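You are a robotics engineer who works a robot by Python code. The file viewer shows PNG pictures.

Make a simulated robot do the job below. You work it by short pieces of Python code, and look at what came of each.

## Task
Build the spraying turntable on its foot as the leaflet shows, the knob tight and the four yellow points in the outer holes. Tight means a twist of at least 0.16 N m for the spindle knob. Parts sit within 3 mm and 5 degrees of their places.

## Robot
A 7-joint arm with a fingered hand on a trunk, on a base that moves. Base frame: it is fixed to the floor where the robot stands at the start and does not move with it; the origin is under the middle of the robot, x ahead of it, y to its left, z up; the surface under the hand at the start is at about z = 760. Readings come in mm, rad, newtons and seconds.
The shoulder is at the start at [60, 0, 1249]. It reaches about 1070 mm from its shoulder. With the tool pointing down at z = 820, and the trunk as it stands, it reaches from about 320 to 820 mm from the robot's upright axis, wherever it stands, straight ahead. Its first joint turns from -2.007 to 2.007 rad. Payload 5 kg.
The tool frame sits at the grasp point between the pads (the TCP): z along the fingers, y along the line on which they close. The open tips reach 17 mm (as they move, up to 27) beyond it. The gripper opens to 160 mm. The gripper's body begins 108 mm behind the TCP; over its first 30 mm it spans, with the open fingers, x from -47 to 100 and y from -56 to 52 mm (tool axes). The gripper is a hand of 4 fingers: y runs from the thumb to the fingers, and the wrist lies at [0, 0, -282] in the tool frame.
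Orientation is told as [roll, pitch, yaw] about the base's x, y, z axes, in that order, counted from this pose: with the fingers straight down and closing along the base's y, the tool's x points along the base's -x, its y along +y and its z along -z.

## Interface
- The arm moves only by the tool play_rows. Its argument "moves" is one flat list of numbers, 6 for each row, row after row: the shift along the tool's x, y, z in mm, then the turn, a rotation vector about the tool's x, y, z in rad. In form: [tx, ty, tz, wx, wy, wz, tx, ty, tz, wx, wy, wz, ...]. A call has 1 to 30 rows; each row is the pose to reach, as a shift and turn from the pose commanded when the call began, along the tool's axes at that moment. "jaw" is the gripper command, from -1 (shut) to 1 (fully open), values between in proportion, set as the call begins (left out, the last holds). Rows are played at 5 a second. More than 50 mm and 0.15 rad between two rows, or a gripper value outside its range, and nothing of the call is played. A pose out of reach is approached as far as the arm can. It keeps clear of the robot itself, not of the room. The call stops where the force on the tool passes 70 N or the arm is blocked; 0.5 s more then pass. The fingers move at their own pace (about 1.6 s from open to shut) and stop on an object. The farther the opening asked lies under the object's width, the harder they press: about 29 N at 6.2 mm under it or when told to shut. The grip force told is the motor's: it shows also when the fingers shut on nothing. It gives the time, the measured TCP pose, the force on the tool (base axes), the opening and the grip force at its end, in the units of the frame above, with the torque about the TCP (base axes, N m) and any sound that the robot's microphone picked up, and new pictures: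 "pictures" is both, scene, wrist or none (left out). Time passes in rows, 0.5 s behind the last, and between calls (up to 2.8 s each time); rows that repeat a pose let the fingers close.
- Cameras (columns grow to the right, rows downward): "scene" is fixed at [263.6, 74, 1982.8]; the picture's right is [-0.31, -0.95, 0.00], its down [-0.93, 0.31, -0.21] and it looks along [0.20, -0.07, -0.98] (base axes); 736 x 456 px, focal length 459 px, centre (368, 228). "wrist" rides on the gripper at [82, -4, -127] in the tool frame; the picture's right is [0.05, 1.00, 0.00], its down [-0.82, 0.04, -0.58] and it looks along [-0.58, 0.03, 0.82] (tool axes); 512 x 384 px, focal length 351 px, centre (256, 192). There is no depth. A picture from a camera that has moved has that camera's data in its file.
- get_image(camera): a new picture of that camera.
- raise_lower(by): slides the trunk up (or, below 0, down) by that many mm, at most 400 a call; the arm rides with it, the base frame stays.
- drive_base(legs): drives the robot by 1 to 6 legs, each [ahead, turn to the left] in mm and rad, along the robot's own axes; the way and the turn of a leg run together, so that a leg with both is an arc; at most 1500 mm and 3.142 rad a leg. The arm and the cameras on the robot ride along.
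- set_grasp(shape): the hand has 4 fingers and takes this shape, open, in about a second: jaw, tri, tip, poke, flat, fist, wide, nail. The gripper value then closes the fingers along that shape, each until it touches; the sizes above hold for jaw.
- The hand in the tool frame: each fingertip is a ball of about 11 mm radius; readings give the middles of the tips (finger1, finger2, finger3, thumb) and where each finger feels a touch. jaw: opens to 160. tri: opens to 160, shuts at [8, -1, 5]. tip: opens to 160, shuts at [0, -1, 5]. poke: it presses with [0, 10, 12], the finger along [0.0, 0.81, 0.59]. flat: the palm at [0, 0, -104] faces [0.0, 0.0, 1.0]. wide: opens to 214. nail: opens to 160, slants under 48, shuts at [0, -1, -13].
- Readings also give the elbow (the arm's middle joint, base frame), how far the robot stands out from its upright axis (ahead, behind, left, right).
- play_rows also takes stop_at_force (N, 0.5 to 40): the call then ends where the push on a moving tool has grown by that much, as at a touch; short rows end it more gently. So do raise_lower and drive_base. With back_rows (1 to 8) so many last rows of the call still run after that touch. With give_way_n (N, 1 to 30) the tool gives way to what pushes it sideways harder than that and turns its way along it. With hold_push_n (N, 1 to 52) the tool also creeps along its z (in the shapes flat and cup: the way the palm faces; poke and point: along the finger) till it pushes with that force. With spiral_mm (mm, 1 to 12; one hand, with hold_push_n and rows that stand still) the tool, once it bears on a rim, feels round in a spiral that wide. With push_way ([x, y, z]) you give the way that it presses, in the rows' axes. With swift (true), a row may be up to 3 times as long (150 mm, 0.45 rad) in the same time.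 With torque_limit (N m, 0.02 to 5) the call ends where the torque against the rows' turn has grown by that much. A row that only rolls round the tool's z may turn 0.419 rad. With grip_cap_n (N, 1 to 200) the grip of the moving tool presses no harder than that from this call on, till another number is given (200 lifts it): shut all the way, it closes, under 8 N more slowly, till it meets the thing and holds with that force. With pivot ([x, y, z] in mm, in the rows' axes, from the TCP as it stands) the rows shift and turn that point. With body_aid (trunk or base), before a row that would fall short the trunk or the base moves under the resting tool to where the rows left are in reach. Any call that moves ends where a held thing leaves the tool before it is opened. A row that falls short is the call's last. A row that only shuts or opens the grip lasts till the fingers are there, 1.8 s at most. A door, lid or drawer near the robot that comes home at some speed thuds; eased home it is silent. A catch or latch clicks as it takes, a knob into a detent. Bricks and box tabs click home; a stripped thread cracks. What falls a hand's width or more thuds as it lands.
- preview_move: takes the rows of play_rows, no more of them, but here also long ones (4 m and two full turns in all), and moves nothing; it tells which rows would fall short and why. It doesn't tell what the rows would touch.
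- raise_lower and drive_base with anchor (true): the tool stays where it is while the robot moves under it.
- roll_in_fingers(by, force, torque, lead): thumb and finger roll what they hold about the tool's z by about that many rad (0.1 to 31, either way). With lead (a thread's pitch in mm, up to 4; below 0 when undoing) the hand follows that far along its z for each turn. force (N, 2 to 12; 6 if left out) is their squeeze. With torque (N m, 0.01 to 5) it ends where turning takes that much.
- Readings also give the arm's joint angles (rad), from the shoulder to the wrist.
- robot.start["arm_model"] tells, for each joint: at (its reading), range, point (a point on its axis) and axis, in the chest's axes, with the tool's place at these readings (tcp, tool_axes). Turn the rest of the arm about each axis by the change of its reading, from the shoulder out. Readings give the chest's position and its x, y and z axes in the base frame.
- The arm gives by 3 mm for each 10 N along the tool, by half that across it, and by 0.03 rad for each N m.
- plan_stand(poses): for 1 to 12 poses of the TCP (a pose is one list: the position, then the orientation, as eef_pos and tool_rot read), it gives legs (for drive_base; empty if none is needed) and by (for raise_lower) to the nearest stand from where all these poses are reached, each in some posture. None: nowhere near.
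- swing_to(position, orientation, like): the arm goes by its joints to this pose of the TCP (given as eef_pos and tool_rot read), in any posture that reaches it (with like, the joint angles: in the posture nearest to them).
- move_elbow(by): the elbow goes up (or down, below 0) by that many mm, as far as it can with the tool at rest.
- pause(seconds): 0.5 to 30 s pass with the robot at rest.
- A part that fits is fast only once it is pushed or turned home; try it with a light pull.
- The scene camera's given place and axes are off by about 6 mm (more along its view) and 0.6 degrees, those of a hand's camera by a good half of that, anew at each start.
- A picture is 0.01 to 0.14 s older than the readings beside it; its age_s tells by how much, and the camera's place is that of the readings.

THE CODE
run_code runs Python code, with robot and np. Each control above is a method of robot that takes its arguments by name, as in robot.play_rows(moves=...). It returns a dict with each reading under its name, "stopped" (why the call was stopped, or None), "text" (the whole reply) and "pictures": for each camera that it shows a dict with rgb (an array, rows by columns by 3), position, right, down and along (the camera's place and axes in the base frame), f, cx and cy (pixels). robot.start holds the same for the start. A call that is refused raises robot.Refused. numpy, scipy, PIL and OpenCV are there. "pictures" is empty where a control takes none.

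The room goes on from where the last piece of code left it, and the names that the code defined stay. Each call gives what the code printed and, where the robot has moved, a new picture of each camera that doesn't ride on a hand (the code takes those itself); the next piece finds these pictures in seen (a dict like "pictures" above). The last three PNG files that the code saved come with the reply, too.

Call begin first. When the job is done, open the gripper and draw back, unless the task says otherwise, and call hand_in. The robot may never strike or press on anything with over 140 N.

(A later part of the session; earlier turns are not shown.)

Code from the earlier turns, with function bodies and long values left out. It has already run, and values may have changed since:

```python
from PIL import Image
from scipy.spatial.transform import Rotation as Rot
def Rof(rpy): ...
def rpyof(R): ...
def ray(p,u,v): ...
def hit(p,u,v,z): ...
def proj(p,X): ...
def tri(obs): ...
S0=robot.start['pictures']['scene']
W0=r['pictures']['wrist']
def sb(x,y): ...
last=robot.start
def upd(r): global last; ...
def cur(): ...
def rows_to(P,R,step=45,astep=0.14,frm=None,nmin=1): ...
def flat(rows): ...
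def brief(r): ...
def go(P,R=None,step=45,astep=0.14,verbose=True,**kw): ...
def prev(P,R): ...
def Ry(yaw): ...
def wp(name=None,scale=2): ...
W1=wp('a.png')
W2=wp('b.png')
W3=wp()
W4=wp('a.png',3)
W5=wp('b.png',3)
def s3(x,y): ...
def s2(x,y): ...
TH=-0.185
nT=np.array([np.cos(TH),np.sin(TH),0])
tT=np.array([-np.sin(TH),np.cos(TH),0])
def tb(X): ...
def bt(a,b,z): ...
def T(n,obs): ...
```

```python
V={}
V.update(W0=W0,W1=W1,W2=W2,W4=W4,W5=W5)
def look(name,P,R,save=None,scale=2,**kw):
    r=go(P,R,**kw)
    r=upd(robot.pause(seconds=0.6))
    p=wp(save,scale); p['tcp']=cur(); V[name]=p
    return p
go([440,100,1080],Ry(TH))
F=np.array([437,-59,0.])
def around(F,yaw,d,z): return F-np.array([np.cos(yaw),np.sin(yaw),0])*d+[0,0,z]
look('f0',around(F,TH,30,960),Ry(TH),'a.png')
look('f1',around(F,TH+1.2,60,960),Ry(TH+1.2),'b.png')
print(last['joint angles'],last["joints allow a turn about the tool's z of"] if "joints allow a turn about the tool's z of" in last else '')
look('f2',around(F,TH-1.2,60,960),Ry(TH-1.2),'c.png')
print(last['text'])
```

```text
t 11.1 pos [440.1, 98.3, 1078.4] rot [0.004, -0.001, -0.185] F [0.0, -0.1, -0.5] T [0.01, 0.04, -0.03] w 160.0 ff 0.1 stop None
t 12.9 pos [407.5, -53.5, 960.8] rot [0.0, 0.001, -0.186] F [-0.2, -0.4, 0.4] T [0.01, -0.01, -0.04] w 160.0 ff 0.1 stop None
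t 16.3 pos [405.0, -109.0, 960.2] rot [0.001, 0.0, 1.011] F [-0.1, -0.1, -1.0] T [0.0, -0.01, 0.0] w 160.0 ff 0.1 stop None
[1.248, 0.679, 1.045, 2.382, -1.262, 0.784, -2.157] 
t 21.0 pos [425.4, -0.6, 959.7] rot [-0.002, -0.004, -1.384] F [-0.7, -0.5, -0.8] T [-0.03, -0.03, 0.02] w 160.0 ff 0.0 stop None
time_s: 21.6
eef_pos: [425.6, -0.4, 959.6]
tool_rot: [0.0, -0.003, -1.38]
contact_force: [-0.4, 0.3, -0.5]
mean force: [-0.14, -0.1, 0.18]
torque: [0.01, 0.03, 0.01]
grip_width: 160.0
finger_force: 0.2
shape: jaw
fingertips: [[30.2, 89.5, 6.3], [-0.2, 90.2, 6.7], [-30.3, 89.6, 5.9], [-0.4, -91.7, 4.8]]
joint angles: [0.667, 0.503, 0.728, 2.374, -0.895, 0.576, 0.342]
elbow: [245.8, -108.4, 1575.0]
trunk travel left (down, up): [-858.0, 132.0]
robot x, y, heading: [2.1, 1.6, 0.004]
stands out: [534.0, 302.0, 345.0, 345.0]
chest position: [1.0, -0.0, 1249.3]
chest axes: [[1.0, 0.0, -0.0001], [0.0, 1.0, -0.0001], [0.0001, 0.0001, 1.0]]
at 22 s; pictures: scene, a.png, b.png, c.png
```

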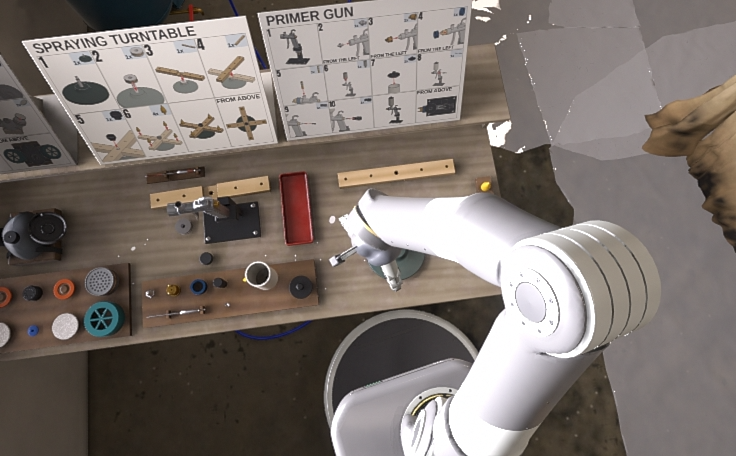

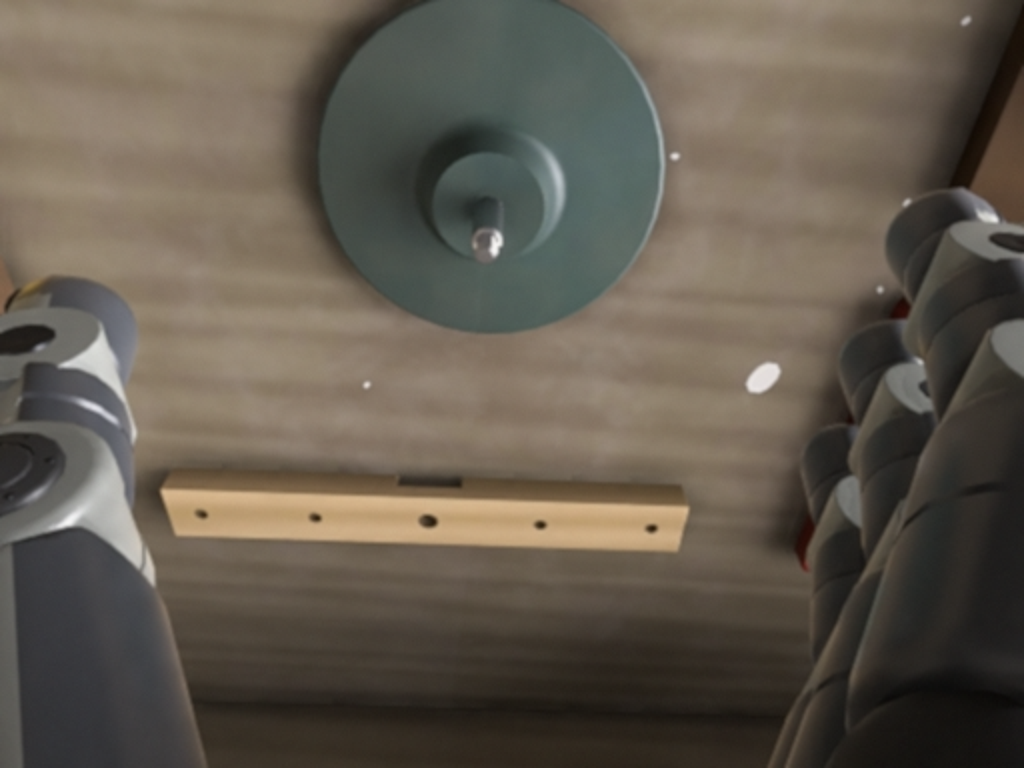

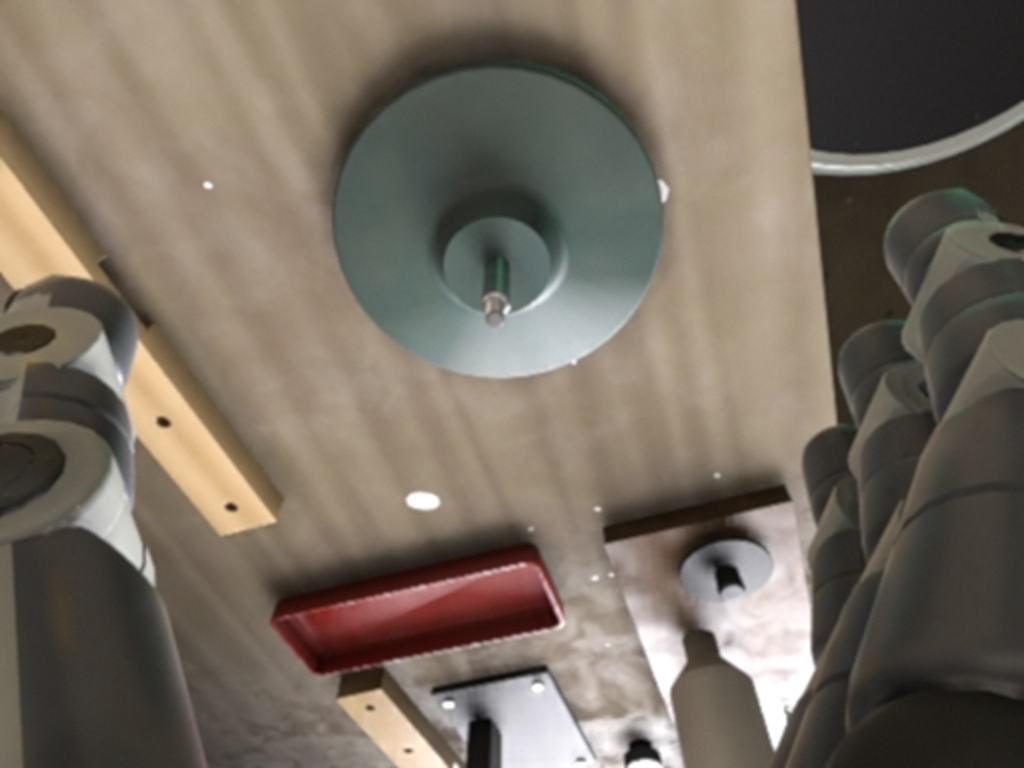

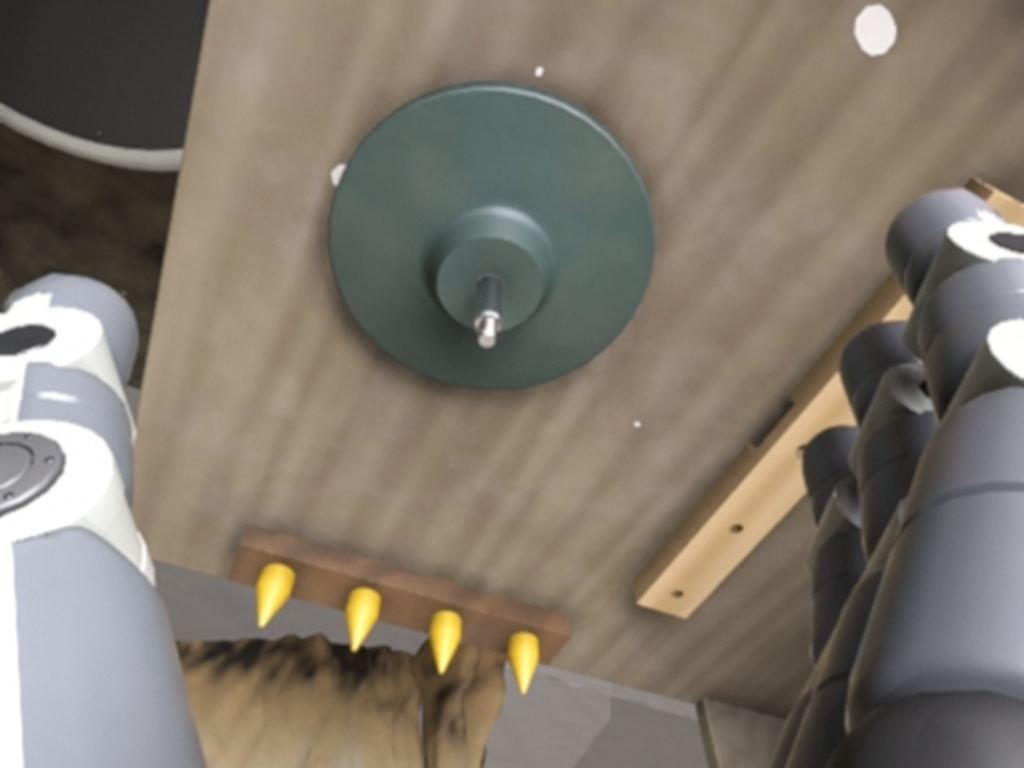

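```python
look('f3',np.array([500,20,880]),Ry(TH-0.6),'a.png')
look('f4',np.array([470,-60,900]),Rof([0,-0.25,TH]),'b.png')
look('f5',np.array([500,-60,900]),Rof([0,0.3,TH+0.7]),'c.png')
```

```text
t 23.0 pos [500.6, 22.9, 880.4] rot [-0.006, -0.004, -0.791] F [0.2, 0.5, 0.1] T [0.01, 0.01, 0.0] w 160.0 ff 0.1 stop None
t 25.0 pos [467.7, -63.2, 898.4] rot [0.009, -0.248, -0.179] F [0.5, -0.4, -0.4] T [0.0, 0.01, 0.0] w 160.0 ff 0.1 stop None
t 27.7 pos [502.8, -58.7, 902.0] rot [0.004, 0.299, 0.519] F [0.3, 0.2, 0.4] T [0.02, -0.01, -0.04] w 160.0 ff 0.1 stop None
at 28 s; pictures: scene, a.png, b.png, c.png
```

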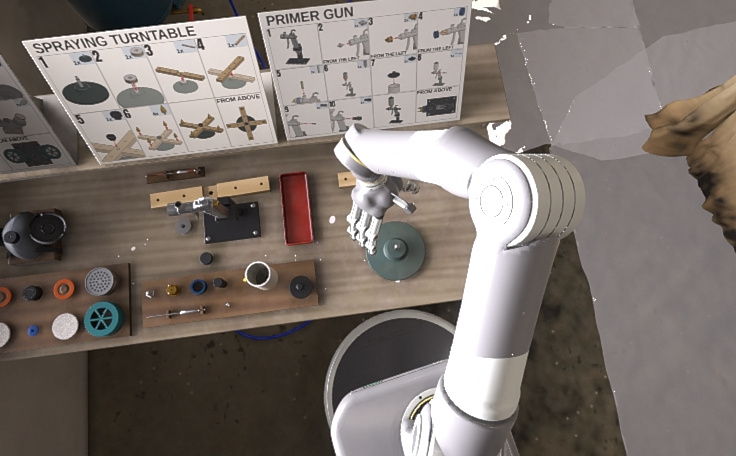

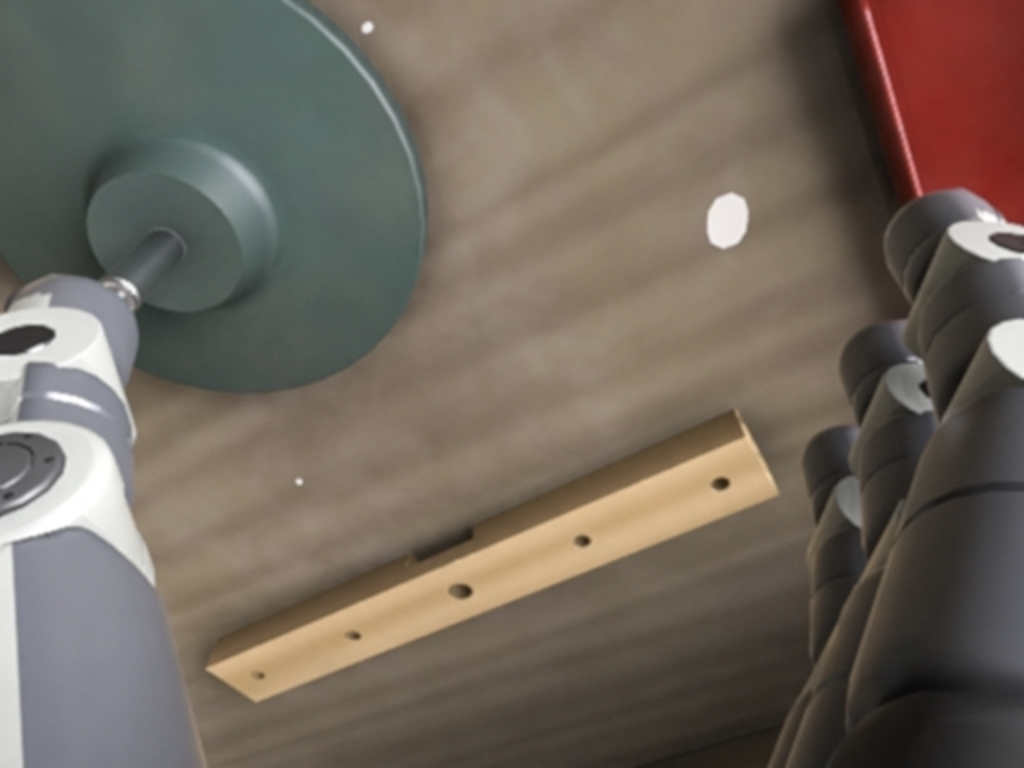

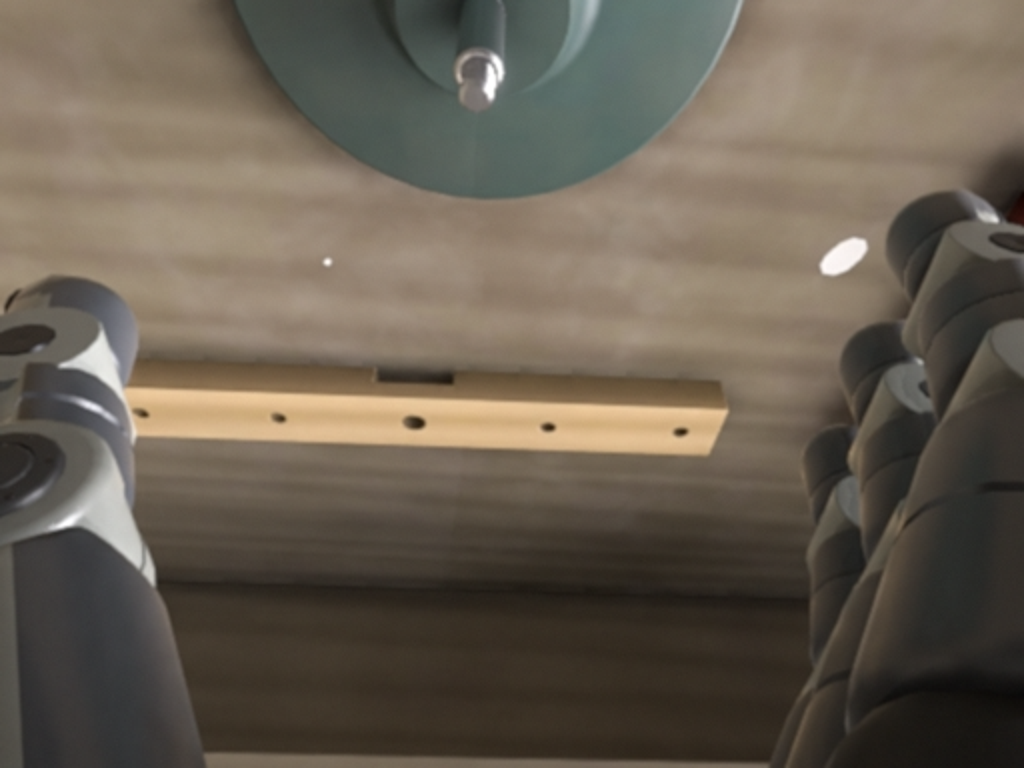

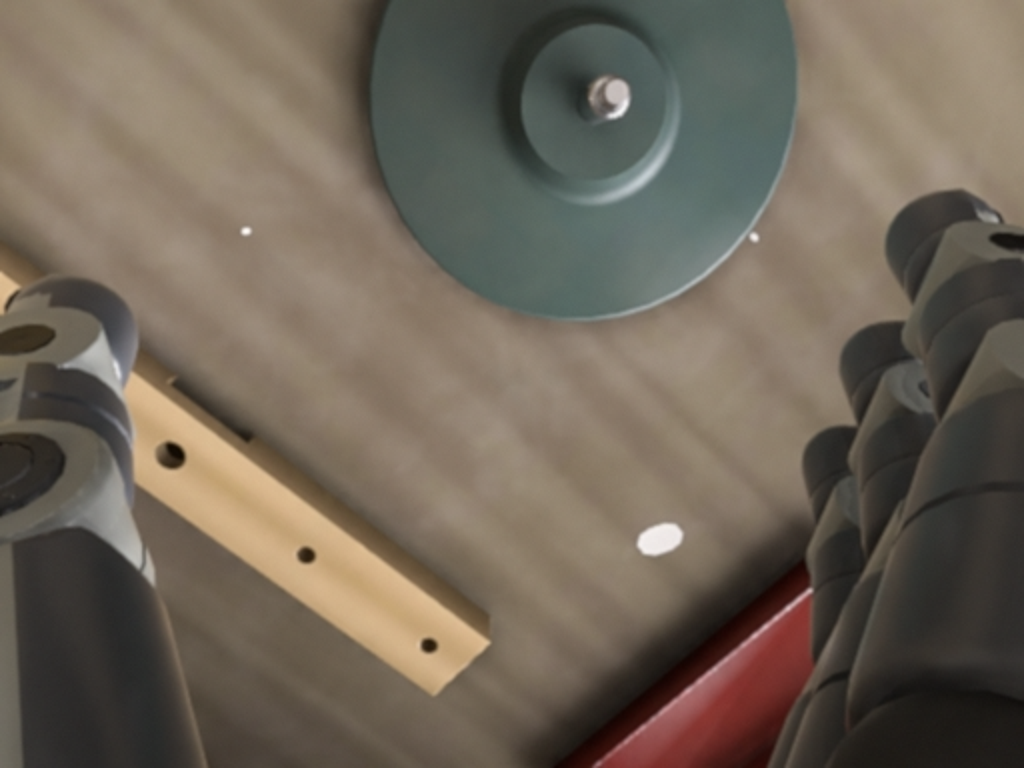

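```python
go([450,-60,960],Ry(TH))
from scipy.optimize import least_squares
def refine(p,u,v,rad,sign):
    g=p['rgb'].astype(float).mean(2)
    if sign>0: g=p['rgb'][:,:,2].astype(float)
    for _ in range(3):
        x0,x1=int(max(0,round(u-rad-2))),int(min(g.shape[1],round(u+rad+3)));y0,y1=int(max(0,round(v-rad-2))),int(min(g.shape[0],round(v+rad+3)))
        s=g[y0:y1,x0:x1]*sign; yy,xx=np.mgrid[y0:y1,x0:x1]
        d=np.hypot(xx-u,yy-v)
        bg=np.median(s[(d>rad)&(d<rad+2)]); pk=s[d<=rad].max()
        w=np.clip((s-bg)/(pk-bg)-0.25,0,0.35)*(d<=rad)
        u,v=(w*xx).sum()/w.sum(),(w*yy).sum()/w.sum()
    return u,v
O={
'sA':(1,5,{'f0':(367,385),'f1':(208,185),'f2':(637,424),'W1':(333,148),'f3':(299,482),'f4':(327,262),'f5':(246,231)}),
'sBig':(1,17,{'f0':(763,377),'f1':(423,501),'f2':(875,30),'W1':(615,142),'W2':(117,98),'W5':(268/1.5,399/1.5),'f3':(727,220),'f4':(843,256),'f5':(660,539)}),
'sC':(1,4,{'f0':(675,156),'f2':(539,71),'f3':(367,27)}),
'sD':(1,4,{'f0':(880,289),'f1':(531,528),'W1':(688,66),'W5':(353/1.5,274/1.5)}),
'sE':(1,4,{'f1':(598,509),'W5':(323/1.5,154/1.5)}),
'sF':(1,4,{'f0':(966,21),'f1':(717,475)}),
'sG':(1,4,{'W4':(290/1.5,201/1.5),'W1':(881,51)}),
'A1':(-1,5,{'f0':(201,514),'f2':(678,594),'W1':(215,255),'f3':(258,675)}),
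'A2':(-1,6,{'f0':(315,518),'f2':(737,528),'W1':(298,259),'f3':(353,635),'f4':(279,418)}),
'A3':(-1,9,{'f0':(428,521),'W1':(380,262),'f3':(460,591),'f4':(414,423)}),
'A4':(-1,6,{'f0':(540,525),'f1':(163,422),'W1':(462,265),'f3':(583,541),'f4':(548,427),'f5':(306,555)}),
'A5':(-1,6,{'f0':(651,528),'f1':(231,507),'W1':(544,268),'f3':(721,484),'f4':(681,432),'f5':(429,646)}),
'B1':(-1,4,{'W4':(344/1.5,619/1.5),'W5':(673/1.5,654/1.5),'W2':(349,253),'W1':(804,296),'f1':(370,708)}),
'B4':(-1,5,{'W4':(772/1.5,623/1.5),'W5':(1095/1.5,659/1.5),'W2':(585,256)}),
'B5':(-1,5,{'W4':(915/1.5,625/1.5),'W2':(663,257)}),
}
obs=[]
for n,(sg,rad,d) in O.items():
    for k,(x,y) in d.items():
        u,v=refine(V[k],*s2(x,y),rad,sg); obs.append((n,k,u,v))
names=list(O)
def corr(p,c):
    Rc=np.c_[p['right'],p['down'],p['along']]
    U,_,Vt=np.linalg.svd(Rc);Rc=U@Vt
    Rn=Rc@Rot.from_rotvec(c[3:6]).as_matrix()
    q=dict(p);q['position']=np.array(p['position'])+Rc@c[:3];q['right'],q['down'],q['along']=Rn.T
    q['f']=p['f']*(1+c[6]);q['cx']=p['cx']-0.5;q['cy']=p['cy']-0.5
    return q
X0=np.array([tri([(V[k],u,v) for m,k,u,v in obs if m==n])[0] for n in names])
def res(x):
    c=x[:7];X=x[7:].reshape(-1,3);Q={k:corr(V[k],c) for k in V}
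    out=[proj(Q[k],X[names.index(n)])-[u,v] for n,k,u,v in obs]
    return np.r_[np.ravel(out),c[:3]/10,c[3:6]/0.02,c[6]/0.01]
s=least_squares(res,np.r_[np.zeros(7),X0.ravel()],loss='soft_l1',f_scale=0.5)
CAL=s.x[:7];print(np.round(CAL,5).tolist(),np.sqrt(np.mean(s.fun[:-7]**2)))
PT=dict(zip(names,s.x[7:].reshape(-1,3)))
for n in names: print(n,PT[n],tb(PT[n]))
for k in V:
    e=np.array([s.fun[2*i:2*i+2] for i,o in enumerate(obs) if o[1]==k])
    if len(e):print(k,e.mean(0),e.std(0),len(e))
cov=np.linalg.inv(s.jac.T@s.jac)*0.3**2;print(np.sqrt(np.diag(cov))[:7].tolist())
```

```text
t 30.0 pos [450.5, -58.8, 959.0] rot [-0.002, -0.005, -0.189] F [-0.1, -1.1, 0.2] T [0.01, 0.04, 0.0] w 160.0 ff 0.0 stop None
[3.48214, 1.20649, -5.46739, 0.00489, 0.0011, -0.00168, 0.00245] 0.6484950166087902
sA [ 543.174 -153.113  764.4  ] [562.07  -50.585 764.4  ]
sBig [568.145  70.862 763.97 ] [545.415 174.161 763.97 ]
sC [435.539  20.638 763.325] [424.311 100.402 763.325]
sD [519.251 127.201 764.133] [486.992 220.545 764.133]
sE [473.251 131.759 764.5  ] [440.939 216.564 764.5  ]
sF [394.673 142.716 762.303] [361.686 212.879 762.303]
sG [528.129 269.596 766.271] [469.526 362.143 766.271]
A1 [ 612.8   -271.688  783.544] [ 652.32  -154.33   783.544]
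A2 [ 624.588 -202.828  783.723] [651.239 -84.476 783.723]
A3 [ 637.219 -134.101  783.339] [651.013 -14.599 783.339]
A4 [649.524 -65.405 783.203] [650.472  55.188 783.203]
A5 [661.811   3.539 783.157] [649.867 125.216 783.157]
B1 [718.02  226.438 783.208] [664.115 354.651 783.208]
B4 [747.048 433.455 784.755] [654.568 563.476 784.755]
B5 [751.964 501.722 793.443] [646.843 631.482 793.443]
W1 [-0.533  0.004] [0.204 0.177] 10
W2 [-0.155  0.052] [0.17 0.28] 4
W4 [-0.037 -0.293] [0.044 0.435] 4
W5 [0.208 0.087] [0.117 0.19 ] 5
f0 [0.203 0.284] [0.191 0.128] 10
f1 [ 0.76  -0.278] [0.17  0.191] 8
f2 [0.956 0.039] [0.102 0.15 ] 5
f3 [-0.297 -1.927] [0.206 0.238] 8
f4 [-0.311  0.413] [0.234 0.212] 6
f5 [-0.233  0.692] [0.081 0.268] 4
[0.37012124780533734, 0.5799589752309863, 1.1725465411396987, 0.0009594828027005665, 0.0008792734535508052, 0.0005515025025664605, 0.002448385485941193]
at 30 s; pictures: scene
```

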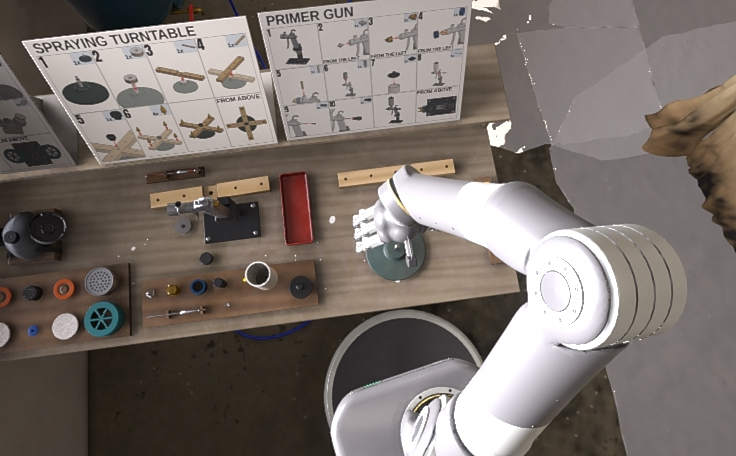

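```python
def pert(p,e,tcp=None):
    q=dict(p);Rm=Rot.from_rotvec(e[3:]).as_matrix()
    c=np.array(p['position'])+ (np.array(p['along'])*150)
    q['position']=c+Rm@(np.array(p['position'])-c)+e[:3]
    for k in ['right','down','along']: q[k]=Rm@p[k]
    return q
def BA(obs,X0,names,keys,sp=0.5,sr=0.002,extra=None,c0=np.zeros(7)):
    nk=len(keys)
    def res(x):
        c=x[:7];E=x[7:7+6*nk].reshape(-1,6);X=x[7+6*nk:].reshape(-1,3)
        Q={k:pert(corr(V[k],c),E[i]) for i,k in enumerate(keys)}
        out=[(proj(Q[k],X[names.index(n)])-[u,v])/0.2 for n,k,u,v in obs]
        ex=extra(dict(zip(names,X))) if extra else []
        return np.r_[np.ravel(out),c[:3]/3,c[3:6]/0.005,c[6]/0.002,(E/np.r_[[sp]*3,[sr]*3]).ravel(),ex]
    s=least_squares(res,np.r_[c0,np.zeros(6*nk),X0.ravel()],loss='soft_l1',f_scale=2,x_scale='jac')
    return s
keys=[k for k in V if any(o[1]==k for o in obs)]
def extra(P):
    z=np.array([P[n][2] for n in P if n[0]=='s']);z2=np.array([P[n][2] for n in P if n[0] in 'AB' and n!='B3'])
    return np.r_[(z-z.mean())/0.1,(z2-z2.mean())/0.1]
s=BA(obs,X0,names,keys,extra=extra)
CAL=s.x[:7];print(np.round(CAL,5).tolist(),np.sqrt(np.mean(s.fun[:2*len(obs)]**2))*0.2)
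E=s.x[7:7+6*len(keys)].reshape(-1,6)
for k,e in zip(keys,E): print(k,e[:3],e[3:]*1000)
PT=dict(zip(names,s.x[7+6*len(keys):].reshape(-1,3)))
for n in names: print(n,PT[n],tb(PT[n]))
cov=np.linalg.inv(s.jac.T@s.jac);print(np.sqrt(np.diag(cov))[:7].tolist())
Q={k:pert(corr(V[k],CAL),E[i]) for i,k in enumerate(keys)}
```

```text
[4.05184, -0.70737, -3.42268, 0.0023, -0.00122, -0.00019, -0.0001] 0.07834218414265794
W1 [-0.113 -0.228 -0.346] [-1.498  0.904 -0.116]
W2 [ 0.186 -0.109  0.   ] [ 0.115 -1.571 -3.25 ]
W4 [-0.366  0.29   0.022] [-1.517  0.931  1.409]
W5 [ 0.209 -0.068 -0.039] [ 0.602 -0.598 -0.045]
f0 [0.171 0.196 0.098] [ 0.671 -0.414 -0.374]
f1 [-0.532  0.073 -0.073] [-0.256  1.956  2.47 ]
f2 [0.385 0.139 0.159] [-0.051 -1.802  1.392]
f3 [-0.563 -0.022 -0.801] [ 1.059  2.542 -0.818]
f4 [ 0.087 -0.343  0.303] [-0.117 -0.336 -1.714]
f5 [0.455 0.063 0.574] [ 0.15  -1.676  0.602]
sA [ 542.924 -153.506  762.926] [561.896 -51.018 762.926]
sBig [568.058  70.471 762.898] [545.402 173.761 762.898]
sC [435.392  20.98  762.906] [424.103 100.711 762.906]
sD [519.222 126.888 762.902] [487.022 220.232 762.902]
sE [472.927 131.928 762.907] [440.59  216.67  762.907]
sF [394.591 141.437 762.913] [361.841 211.607 762.913]
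sG [528.144 268.285 762.935] [469.782 360.857 762.935]
A1 [ 612.186 -272.359  782.442] [ 651.839 -155.102  782.442]
A2 [ 624.218 -203.607  782.463] [651.019 -85.31  782.463]
A3 [ 636.513 -134.715  782.461] [650.432 -15.332 782.461]
A4 [648.849 -66.074 782.456] [649.932  54.407 782.456]
A5 [661.223   2.711 782.48 ] [649.441 124.295 782.48 ]
B1 [717.786 225.443 782.432] [664.069 353.63  782.432]
B4 [748.672 432.778 782.463] [656.289 563.109 782.463]
B5 [758.852 501.984 782.461] [653.565 633.007 782.461]
[0.530483684644374, 0.962503874131563, 1.376623404651208, 0.0013756513642129743, 0.0013618395945995498, 0.0013651496600883234, 0.0014739239377497713]
at 30 s; pictures: none, as the robot has not moved
```

```python
from PIL import ImageDraw
def crop(p,u,v,r,sc,draw=None,gamma=1):
    x0,y0=int(round(u-r)),int(round(v-r))
    a=p['rgb']
    if gamma!=1: a=(255*(a/255.)**gamma).astype(np.uint8)
    im=Image.fromarray(a).crop((x0,y0,x0+2*r,y0+2*r)).resize((2*r*sc,2*r*sc),Image.BICUBIC)
    d=ImageDraw.Draw(im)
    if draw:
        for pts,col in draw:
            uv=[tuple((proj(p,X)-[x0,y0]+0.5)*sc-0.5) for X in pts]
            if len(uv)==1: d.ellipse([uv[0][0]-2,uv[0][1]-2,uv[0][0]+2,uv[0][1]+2],fill=col)
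            else: d.line(uv,fill=col,width=1)
    d.text((2,2),f'{x0},{y0} x{sc}',fill='yellow')
    return im
def sheet(ims,name,nc=3):
    w,h=ims[0].size;nr=(len(ims)+nc-1)//nc
    S=Image.new('RGB',(w*min(nc,len(ims)),h*nr))
    for i,im in enumerate(ims): S.paste(im,((i%nc)*w,(i//nc)*h))
    S.save(name)
def circ(c,r,n=40,ax=None):
    t=np.linspace(0,2*np.pi,n+1)
    if ax is None: return np.array(c)+np.c_[r*np.cos(t),r*np.sin(t),0*t]
    ax=np.array(ax)/np.linalg.norm(ax);e1=np.cross(ax,[0.3,0.5,0.1]);e1/=np.linalg.norm(e1);e2=np.cross(ax,e1)
    return np.array(c)+r*np.outer(np.cos(t),e1)+r*np.outer(np.sin(t),e2)
Xs=T('studtop',[(Q['f0'],*s2(487,252)),(Q['f1'],*s2(495,318)),(Q['f2'],*s2(487,340)),(Q['f4'],*s2(477,96)),(Q['f5'],*s2(615,93))])
Xb=T('hubtop',[(Q['f0'],*s2(487,206)),(Q['f1'],*s2(497,264)),(Q['f2'],*s2(489,284)),(Q['f3'],*s2(165,242)),(Q['f5'],*s2(594,102))])
ims=[]
for k in ['f0','f1','f2','f3','f4','f5']:
    u,v=proj(Q[k],(Xs+Xb)/2)
    ims.append(crop(Q[k],u,v,42,6,[(circ(Xs,4),'red'),(circ(Xb,25),'red'),(circ(Xb,6),'red'),(circ(Xs-[0,0,12],6),'blue')]))
sheet(ims,'a.png')
```

```text
studtop [434.107 -65.092 847.873] table [438.673  15.871 847.873] [array([-0.8,  0.8]), array([0.1, 0.2]), array([-0.2, -1. ]), array([-0.9,  0. ]), array([0.5, 0.2])]
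hubtop [433.535 -65.708 800.43 ] table [438.224  15.161 800.43 ] [array([ 0.1, -0.2]), array([0.4, 0.2]), array([-0.5,  0.3]), array([0.5, 0.2]), array([-0.6,  0.5])]
at 30 s; pictures: a.png
```

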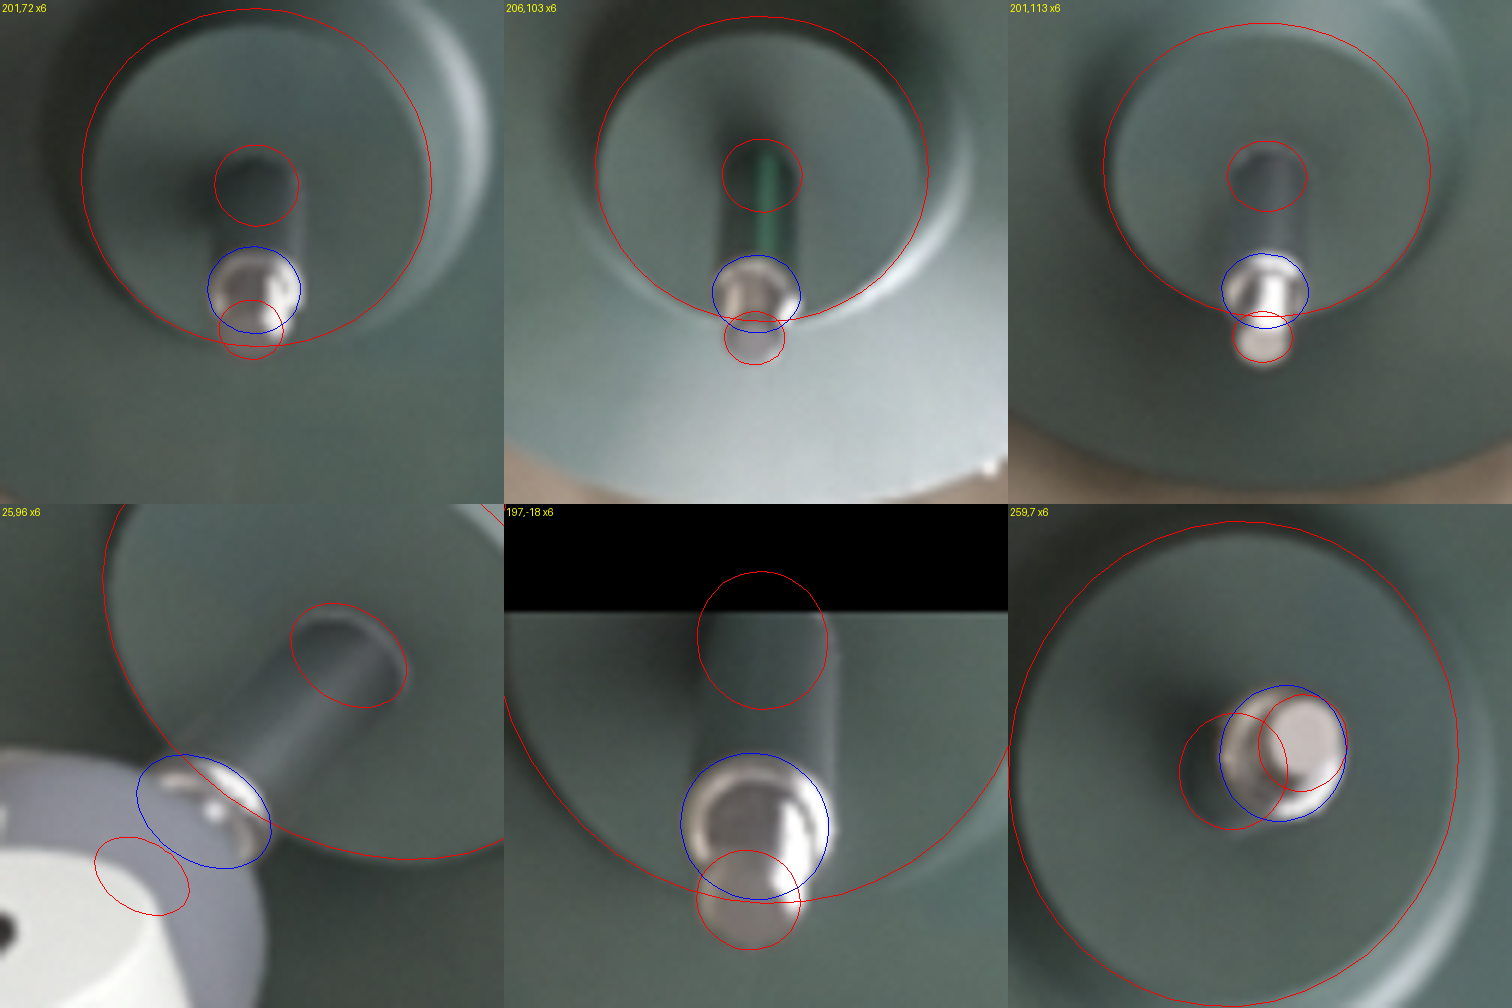

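```python
W4q,W5q,W2q=Q['W4'],Q['W5'],Q['W2']
T('hooktip',[(W4q,*s3(250,850)),(W5q,*s3(872,908)),(W2q,*s2(384,265))])
T('hooktop',[(W4q,*s3(290,885)),(W5q,*s3(922,942))])
T('cupport',[(W4q,*s3(555,822)),(W5q,*s3(1141,878)),(W2q,*s2(524,260))])
T('nose',[(W4q,*s3(684,745)),(W2q,*s2(577,240))])
T('bearing',[(W4q,*s3(800,467)),(W5q,*s3(1151,511)),(W2q,*s2(604,161))])
T('knob',[(W4q,*s3(669,254)),(W5q,*s3(1075,306)),(W2q,*s2(544,32))])
T('B c',[(W4q,*s3(631,609)),(W5q,*s3(952,644))])
go([450,100,1100],Ry(TH))
go(bt(480,640,1100),Ry(TH))
look('g0',bt(560,680,1060),Ry(TH-1.2),'a.png',3)
print(last['text'])
```

```text
hooktip [ 632.873  310.954 1007.261] table [ 564.875  422.062 1007.261] [array([ 0.2, -0.3]), array([0.2, 0.2]), array([-0.2,  0. ])]
hooktop [ 638.111  322.938 1015.46 ] table [ 567.819  434.806 1015.46 ] [array([ 0.1, -0.4]), array([-0. ,  0.4])]
cupport [646.723 386.89  994.165] table [564.521 499.251 994.165] [array([ 0. , -0.3]), array([0.3, 0.1]), array([-0.2,  0.2])]
nose [652.34  419.369 963.309] table [564.067 532.209 963.309] [array([-0.1, -0. ]), array([0.1, 0. ])]
bearing [668.619 455.865 775.579] table [573.355 571.077 775.579] [array([-0. ,  0.4]), array([-0.2, -0.2]), array([ 0.1, -0.2])]
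knob [564.509 416.542 779.3  ] table [478.255 513.274 779.3  ] [array([0.2, 0.2]), array([-0.2,  0.2]), array([-0. , -0.3])]
B c [737.166 363.533 773.948] table [657.717 492.929 773.948] [array([ 0. , -0.2]), array([-0. ,  0.2])]
t 31.5 pos [447.9, 99.4, 1103.1] rot [-0.004, -0.005, -0.187] F [0.7, -0.6, 0.4] T [0.01, 0.03, 0.01] w 160.0 ff 0.2 stop None
t 34.2 pos [586.8, 542.0, 1097.6] rot [-0.003, 0.007, -0.179] F [-0.3, -0.2, 1.5] T [0.0, -0.02, -0.03] w 160.0 ff 0.1 stop None
t 35.1 pos [608.2, 549.1, 1089.5] rot [0.002, 0.011, -0.488] F [0.1, 0.5, -1.0] T [-0.01, -0.02, 0.01] w 160.0 ff 0.0 stop None
time_s: 35.7
eef_pos: [607.9, 548.8, 1089.8]
tool_rot: [0.003, 0.009, -0.485]
contact_force: [0.0, -0.3, -0.1]
mean force: [0.36, -0.2, -0.14]
torque: [0.01, 0.01, 0.0]
grip_width: 160.0
finger_force: 0.0
shape: jaw
fingertips: [[30.2, 89.5, 6.3], [-0.2, 90.2, 6.7], [-30.3, 89.6, 5.9], [-0.4, -91.7, 4.8]]
joint angles: [-0.714, 1.326, 0.641, 0.225, -1.272, 1.998, -0.899]
elbow: [332.1, 268.5, 1314.1]
trunk travel left (down, up): [-858.0, 132.0]
robot x, y, heading: [2.1, 1.6, 0.004]
stands out: [693.0, 302.0, 658.0, 345.0]
chest position: [0.2, -0.1, 1252.4]
chest axes: [[1.0, -0.0001, -0.0001], [0.0001, 1.0, -0.0002], [0.0001, 0.0002, 1.0]]
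at 36 s; pictures: scene, a.png
```

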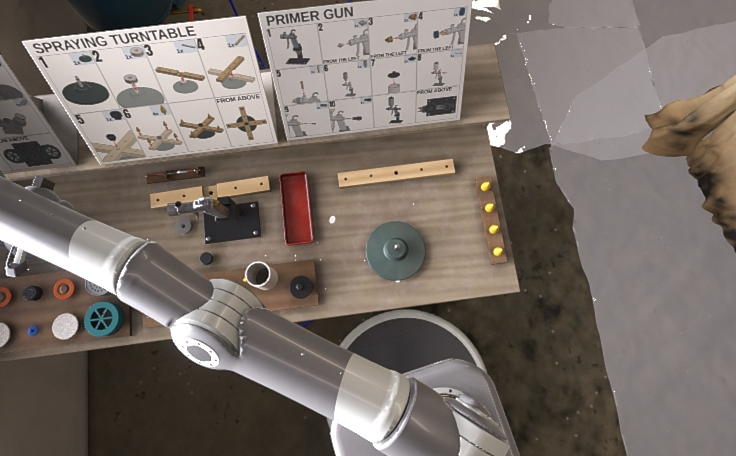

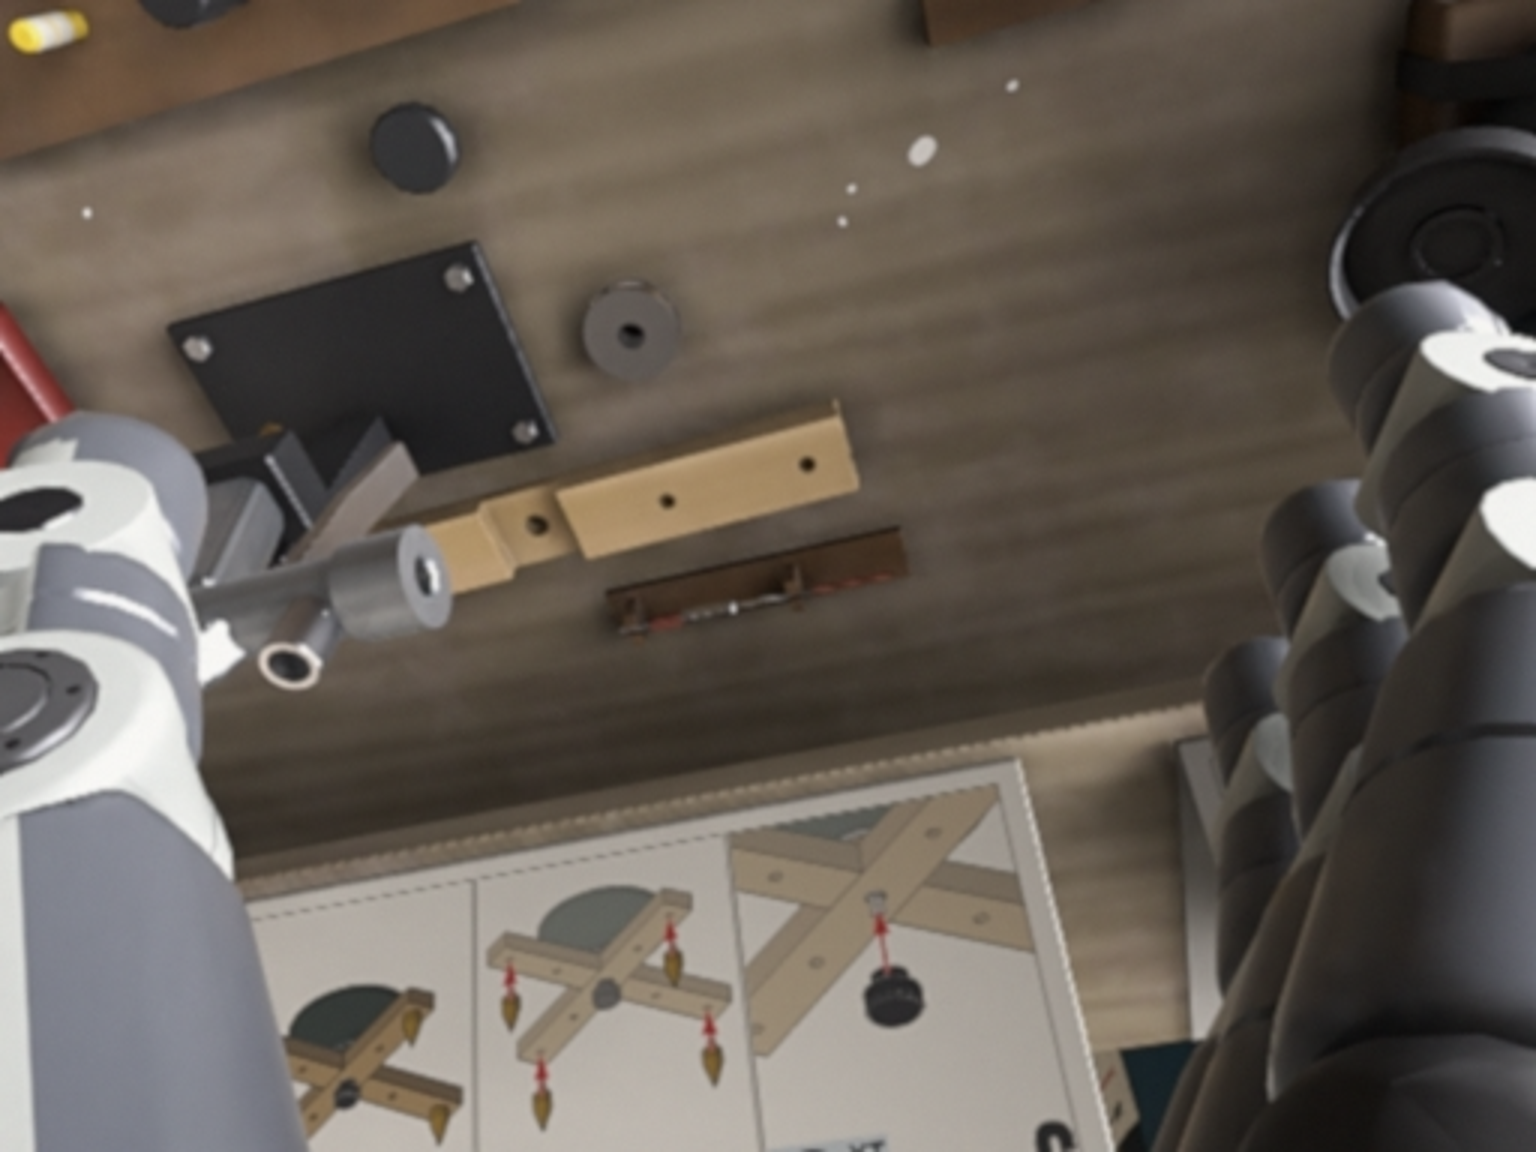

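```python
Q['g0']=corr(V['g0'],CAL)
def linerays(p,pts,b):
    # plane through camera and two image points, cut at table coordinate b -> ray in (a,z)
    o,d1=ray(p,*pts[0]);_,d2=ray(p,*pts[1]);n=np.cross(d1,d2)
    return np.array([n@nT,n[2]]),n@o-(n@tT)*b
def edge(obsl,b):
    A=[];B=[]
    for p,pts in obsl:
        a_,b_=linerays(p,pts,b);k=np.linalg.norm(a_);A.append(a_/k);B.append(b_/k)
    x=np.linalg.lstsq(np.array(A),np.array(B),rcond=None)[0];return x,np.array(A)@x-B
ims=[]
for k,(u,v) in {'W2':s2(800,400),'W4':s3(1130,960),'g0':s3(1050,740),'W1':s2(740,440),'W5':s3(400,980),'f4':s2(500,720)}.items():
    ims.append(crop(Q[k],u,v,32,8,gamma=0.6))
sheet(ims,'a.png')
print(T('leafcorner',[(Q['W4'],*s3(1106,985)),(Q['W2'],*s2(776,412)),(Q['g0'],*s3(1018,759))]))
T('bearing',[(W4q,*s3(800,467)),(W5q,*s3(1151,511)),(W2q,*s2(604,161)),(Q['g0'],*s3(631,335))])
T('needle rest',[(W4q,*s3(964,690)),(W2q,*s2(686,303)),(Q['g0'],*s3(901,528))])
T('needle rest',[(W4q,*s3(668,680)),(W2q,*s2(521,298)),(Q['g0'],*s3(606,592))])
T('needle tip',[(W4q,*s3(955,735)),(W2q,*s2(684,328)),(Q['g0'],*s3(900,574))])
T('nose',[(W4q,*s3(684,745)),(W2q,*s2(577,240)),(Q['g0'],*s3(426,577))])
for n,pt in {'c1':(841,416),'c2':(858,487),'c3':(555,491),'c4':(586,559),'c5':(478,511),'c6':(514,577)}.items(): print(n,tb(hit(Q['g0'],*s3(*pt),782.5)))
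for pose in [list(bt(573,571,770))+[0,-0.3,TH-np.pi/2],list(bt(654,600,772))+[0,0,TH-np.pi/2]]:
    print(robot.plan_stand(poses=[pose])['text'])
```

```text
leafcorner [815.263 554.691 947.653] table [699.318 695.19  947.653] [array([0.2, 0.3]), array([-0.2, -0. ]), array([ 0.1, -0.3])]
[815.263 554.691 947.653]
bearing [669.626 456.064 774.181] table [574.308 571.457 774.181] [array([0.2, 0.5]), array([-0.4, -0.1]), array([0.2, 0.2]), array([-0.3, -0.5])]
needle rest [822.6   527.186 762.26 ] table [711.589 669.505 762.26 ] [array([ 0.3, -0.2]), array([0. , 0.7]), array([-0.6, -0.5])]
needle rest [794.282 370.251 762.998] table [712.622 510.039 762.998] [array([ 0. , -0.2]), array([0.1, 0.3]), array([-0.2, -0.2])]
needle tip [835.992 519.893 782.866] table [726.094 664.799 782.866] [array([0.9, 0.2]), array([-0.6, -0. ]), array([-0.2, -0.1])]
nose [652.399 419.312 963.548] table [564.135 532.164 963.548] [array([-0.2,  0.2]), array([0. , 0.2]), array([-0. , -0.4])]
c1 [632.979 654.345 782.5  ]
c2 [671.614 654.474 782.5  ]
c3 [637.897 513.257 782.5  ]
c4 [678.65  514.266 782.5  ]
c5 [639.199 473.06  782.5  ]
c6 [680.012 475.199 782.5  ]
legs: [[0.0, 0.785], [212.1, 0.0], [0.0, -0.785]]
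by: -100.0
legs: [[0.0, 0.588], [270.4, 0.0], [0.0, -0.588]]
by: 0.0
at 36 s; pictures: scene, a.png
```

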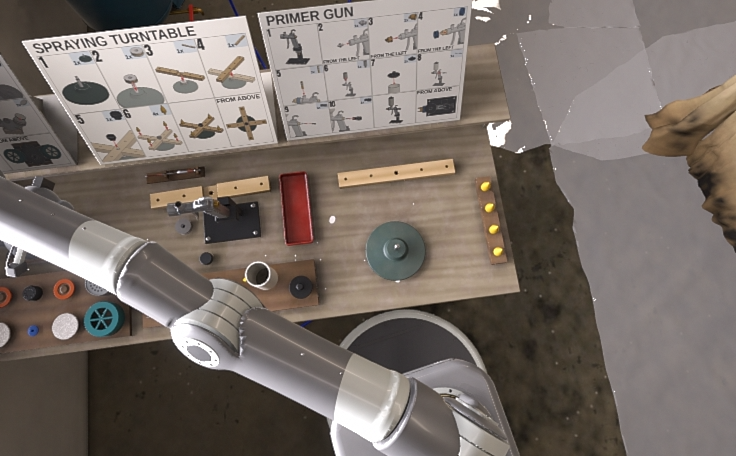

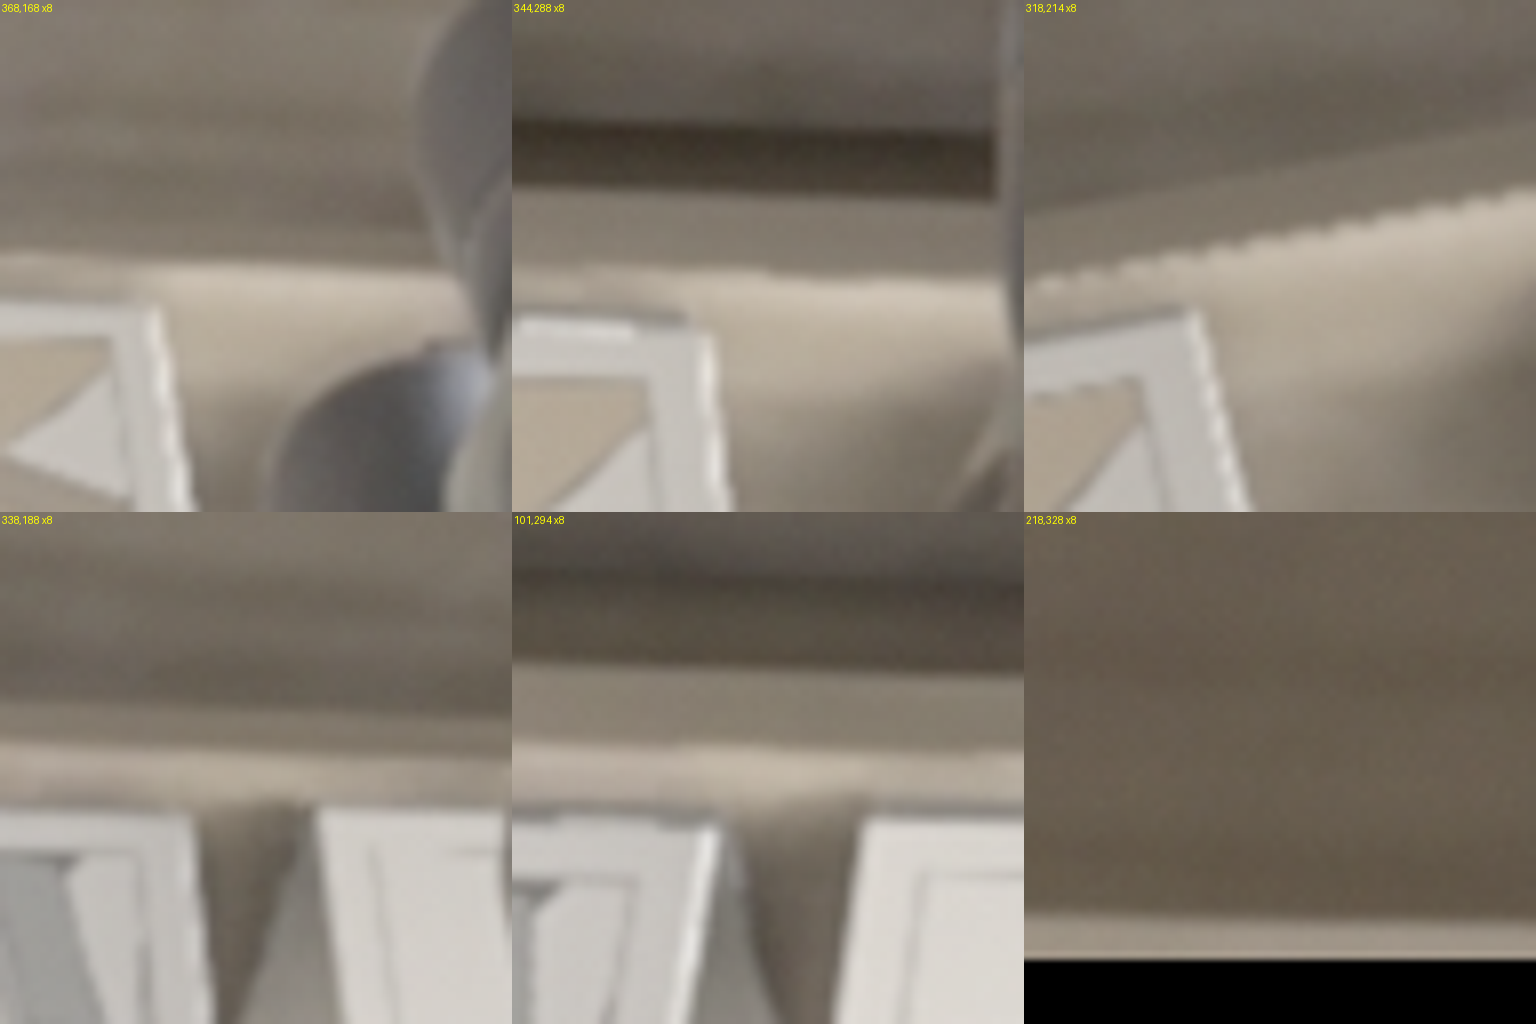

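```python
def cp(x0,y0,sc,i,pts,w=512,nc=3): return [(x0+(x-(i%nc)*w+0.5)/sc-0.5,y0+(y-(i//nc)*w+0.5)/sc-0.5) for x,y in pts]
top=[(Q['W2'],cp(368,168,8,0,[(0,254),(440,272)])),(Q['W4'],cp(344,288,8,1,[(520,265),(990,283)])),(Q['g0'],cp(318,214,8,2,[(1030,283),(1530,190)]))]
print(edge(top,690))
bot=[(Q['W4'],cp(344,288,8,1,[(520,186),(990,202)])),(Q['g0'],cp(318,214,8,2,[(1030,218),(1530,122)]))]
print(edge(bot,690))
print(edge([(Q['W1'],cp(338,188,8,3,[(0,740),(500,758)])),(Q['W5'],cp(101,294,8,4,[(520,742),(1020,755)]))],250))
print(edge([(Q['W1'],cp(338,188,8,3,[(0,700),(500,718)])),(Q['W5'],cp(101,294,8,4,[(520,662),(1020,678)])),(Q['f4'],cp(218,328,8,5,[(1030,914),(1530,924)]))],200))
go(bt(480,400,1150),Ry(TH))
go([450,0,1150],Ry(TH))
# hand horizontal, fingers toward +y, closing axis horizontal
Rh=np.c_[[0,0,-1.],[-1,0,0],[0,1,0]]
print(np.linalg.det(Rh),rpyof(Rh))
for Rr in [Rh,np.c_[[0,0,1.],[1,0,0],[0,1,0]],np.c_[[-1,0,0.],[0,0,1],[0,1,0]]]:
    print(np.linalg.det(Rr));prev([450,200,1350],Rr)
```

```text
(array([691.688, 944.227]), array([ 0.118,  0.112, -0.226]))
(array([697.373, 926.256]), array([-0., -0.]))
(array([693.259, 943.904]), array([-0., -0.]))
(array([696.775, 928.465]), array([-0.047,  0.077, -0.035]))
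t 38.2 pos [544.2, 303.0, 1150.9] rot [0.002, -0.005, -0.187] F [-0.7, -1.0, -0.2] T [-0.01, 0.02, 0.05] w 160.0 ff 0.2 stop None
t 40.2 pos [453.3, 0.9, 1149.3] rot [0.004, -0.002, -0.185] F [0.4, 0.3, -0.7] T [-0.03, 0.01, -0.05] w 160.0 ff 0.1 stop None
solution.py:74: UserWarning: Gimbal lock detected. Setting third angle to zero since it is not possible to uniquely determine all angles.
1.0 [ 1.571 -1.571  0.   ]
1.0
every row is in reach
fingertips at the last pose, as now bent (base frame): [[359.0, 207.0, 1319.0], [359.0, 207.0, 1349.0], [359.0, 207.0, 1379.0], [541.0, 205.0, 1348.0]]
1.0
every row is in reach
fingertips at the last pose, as now bent (base frame): [[539.0, 207.0, 1378.0], [539.0, 207.0, 1348.0], [539.0, 206.0, 1318.0], [357.0, 205.0, 1349.0]]
1.0
every row is in reach
fingertips at the last pose, as now bent (base frame): [[420.0, 207.0, 1439.0], [450.0, 207.0, 1439.0], [480.0, 207.0, 1438.0], [449.0, 204.0, 1257.0]]
at 40 s; pictures: scene
```

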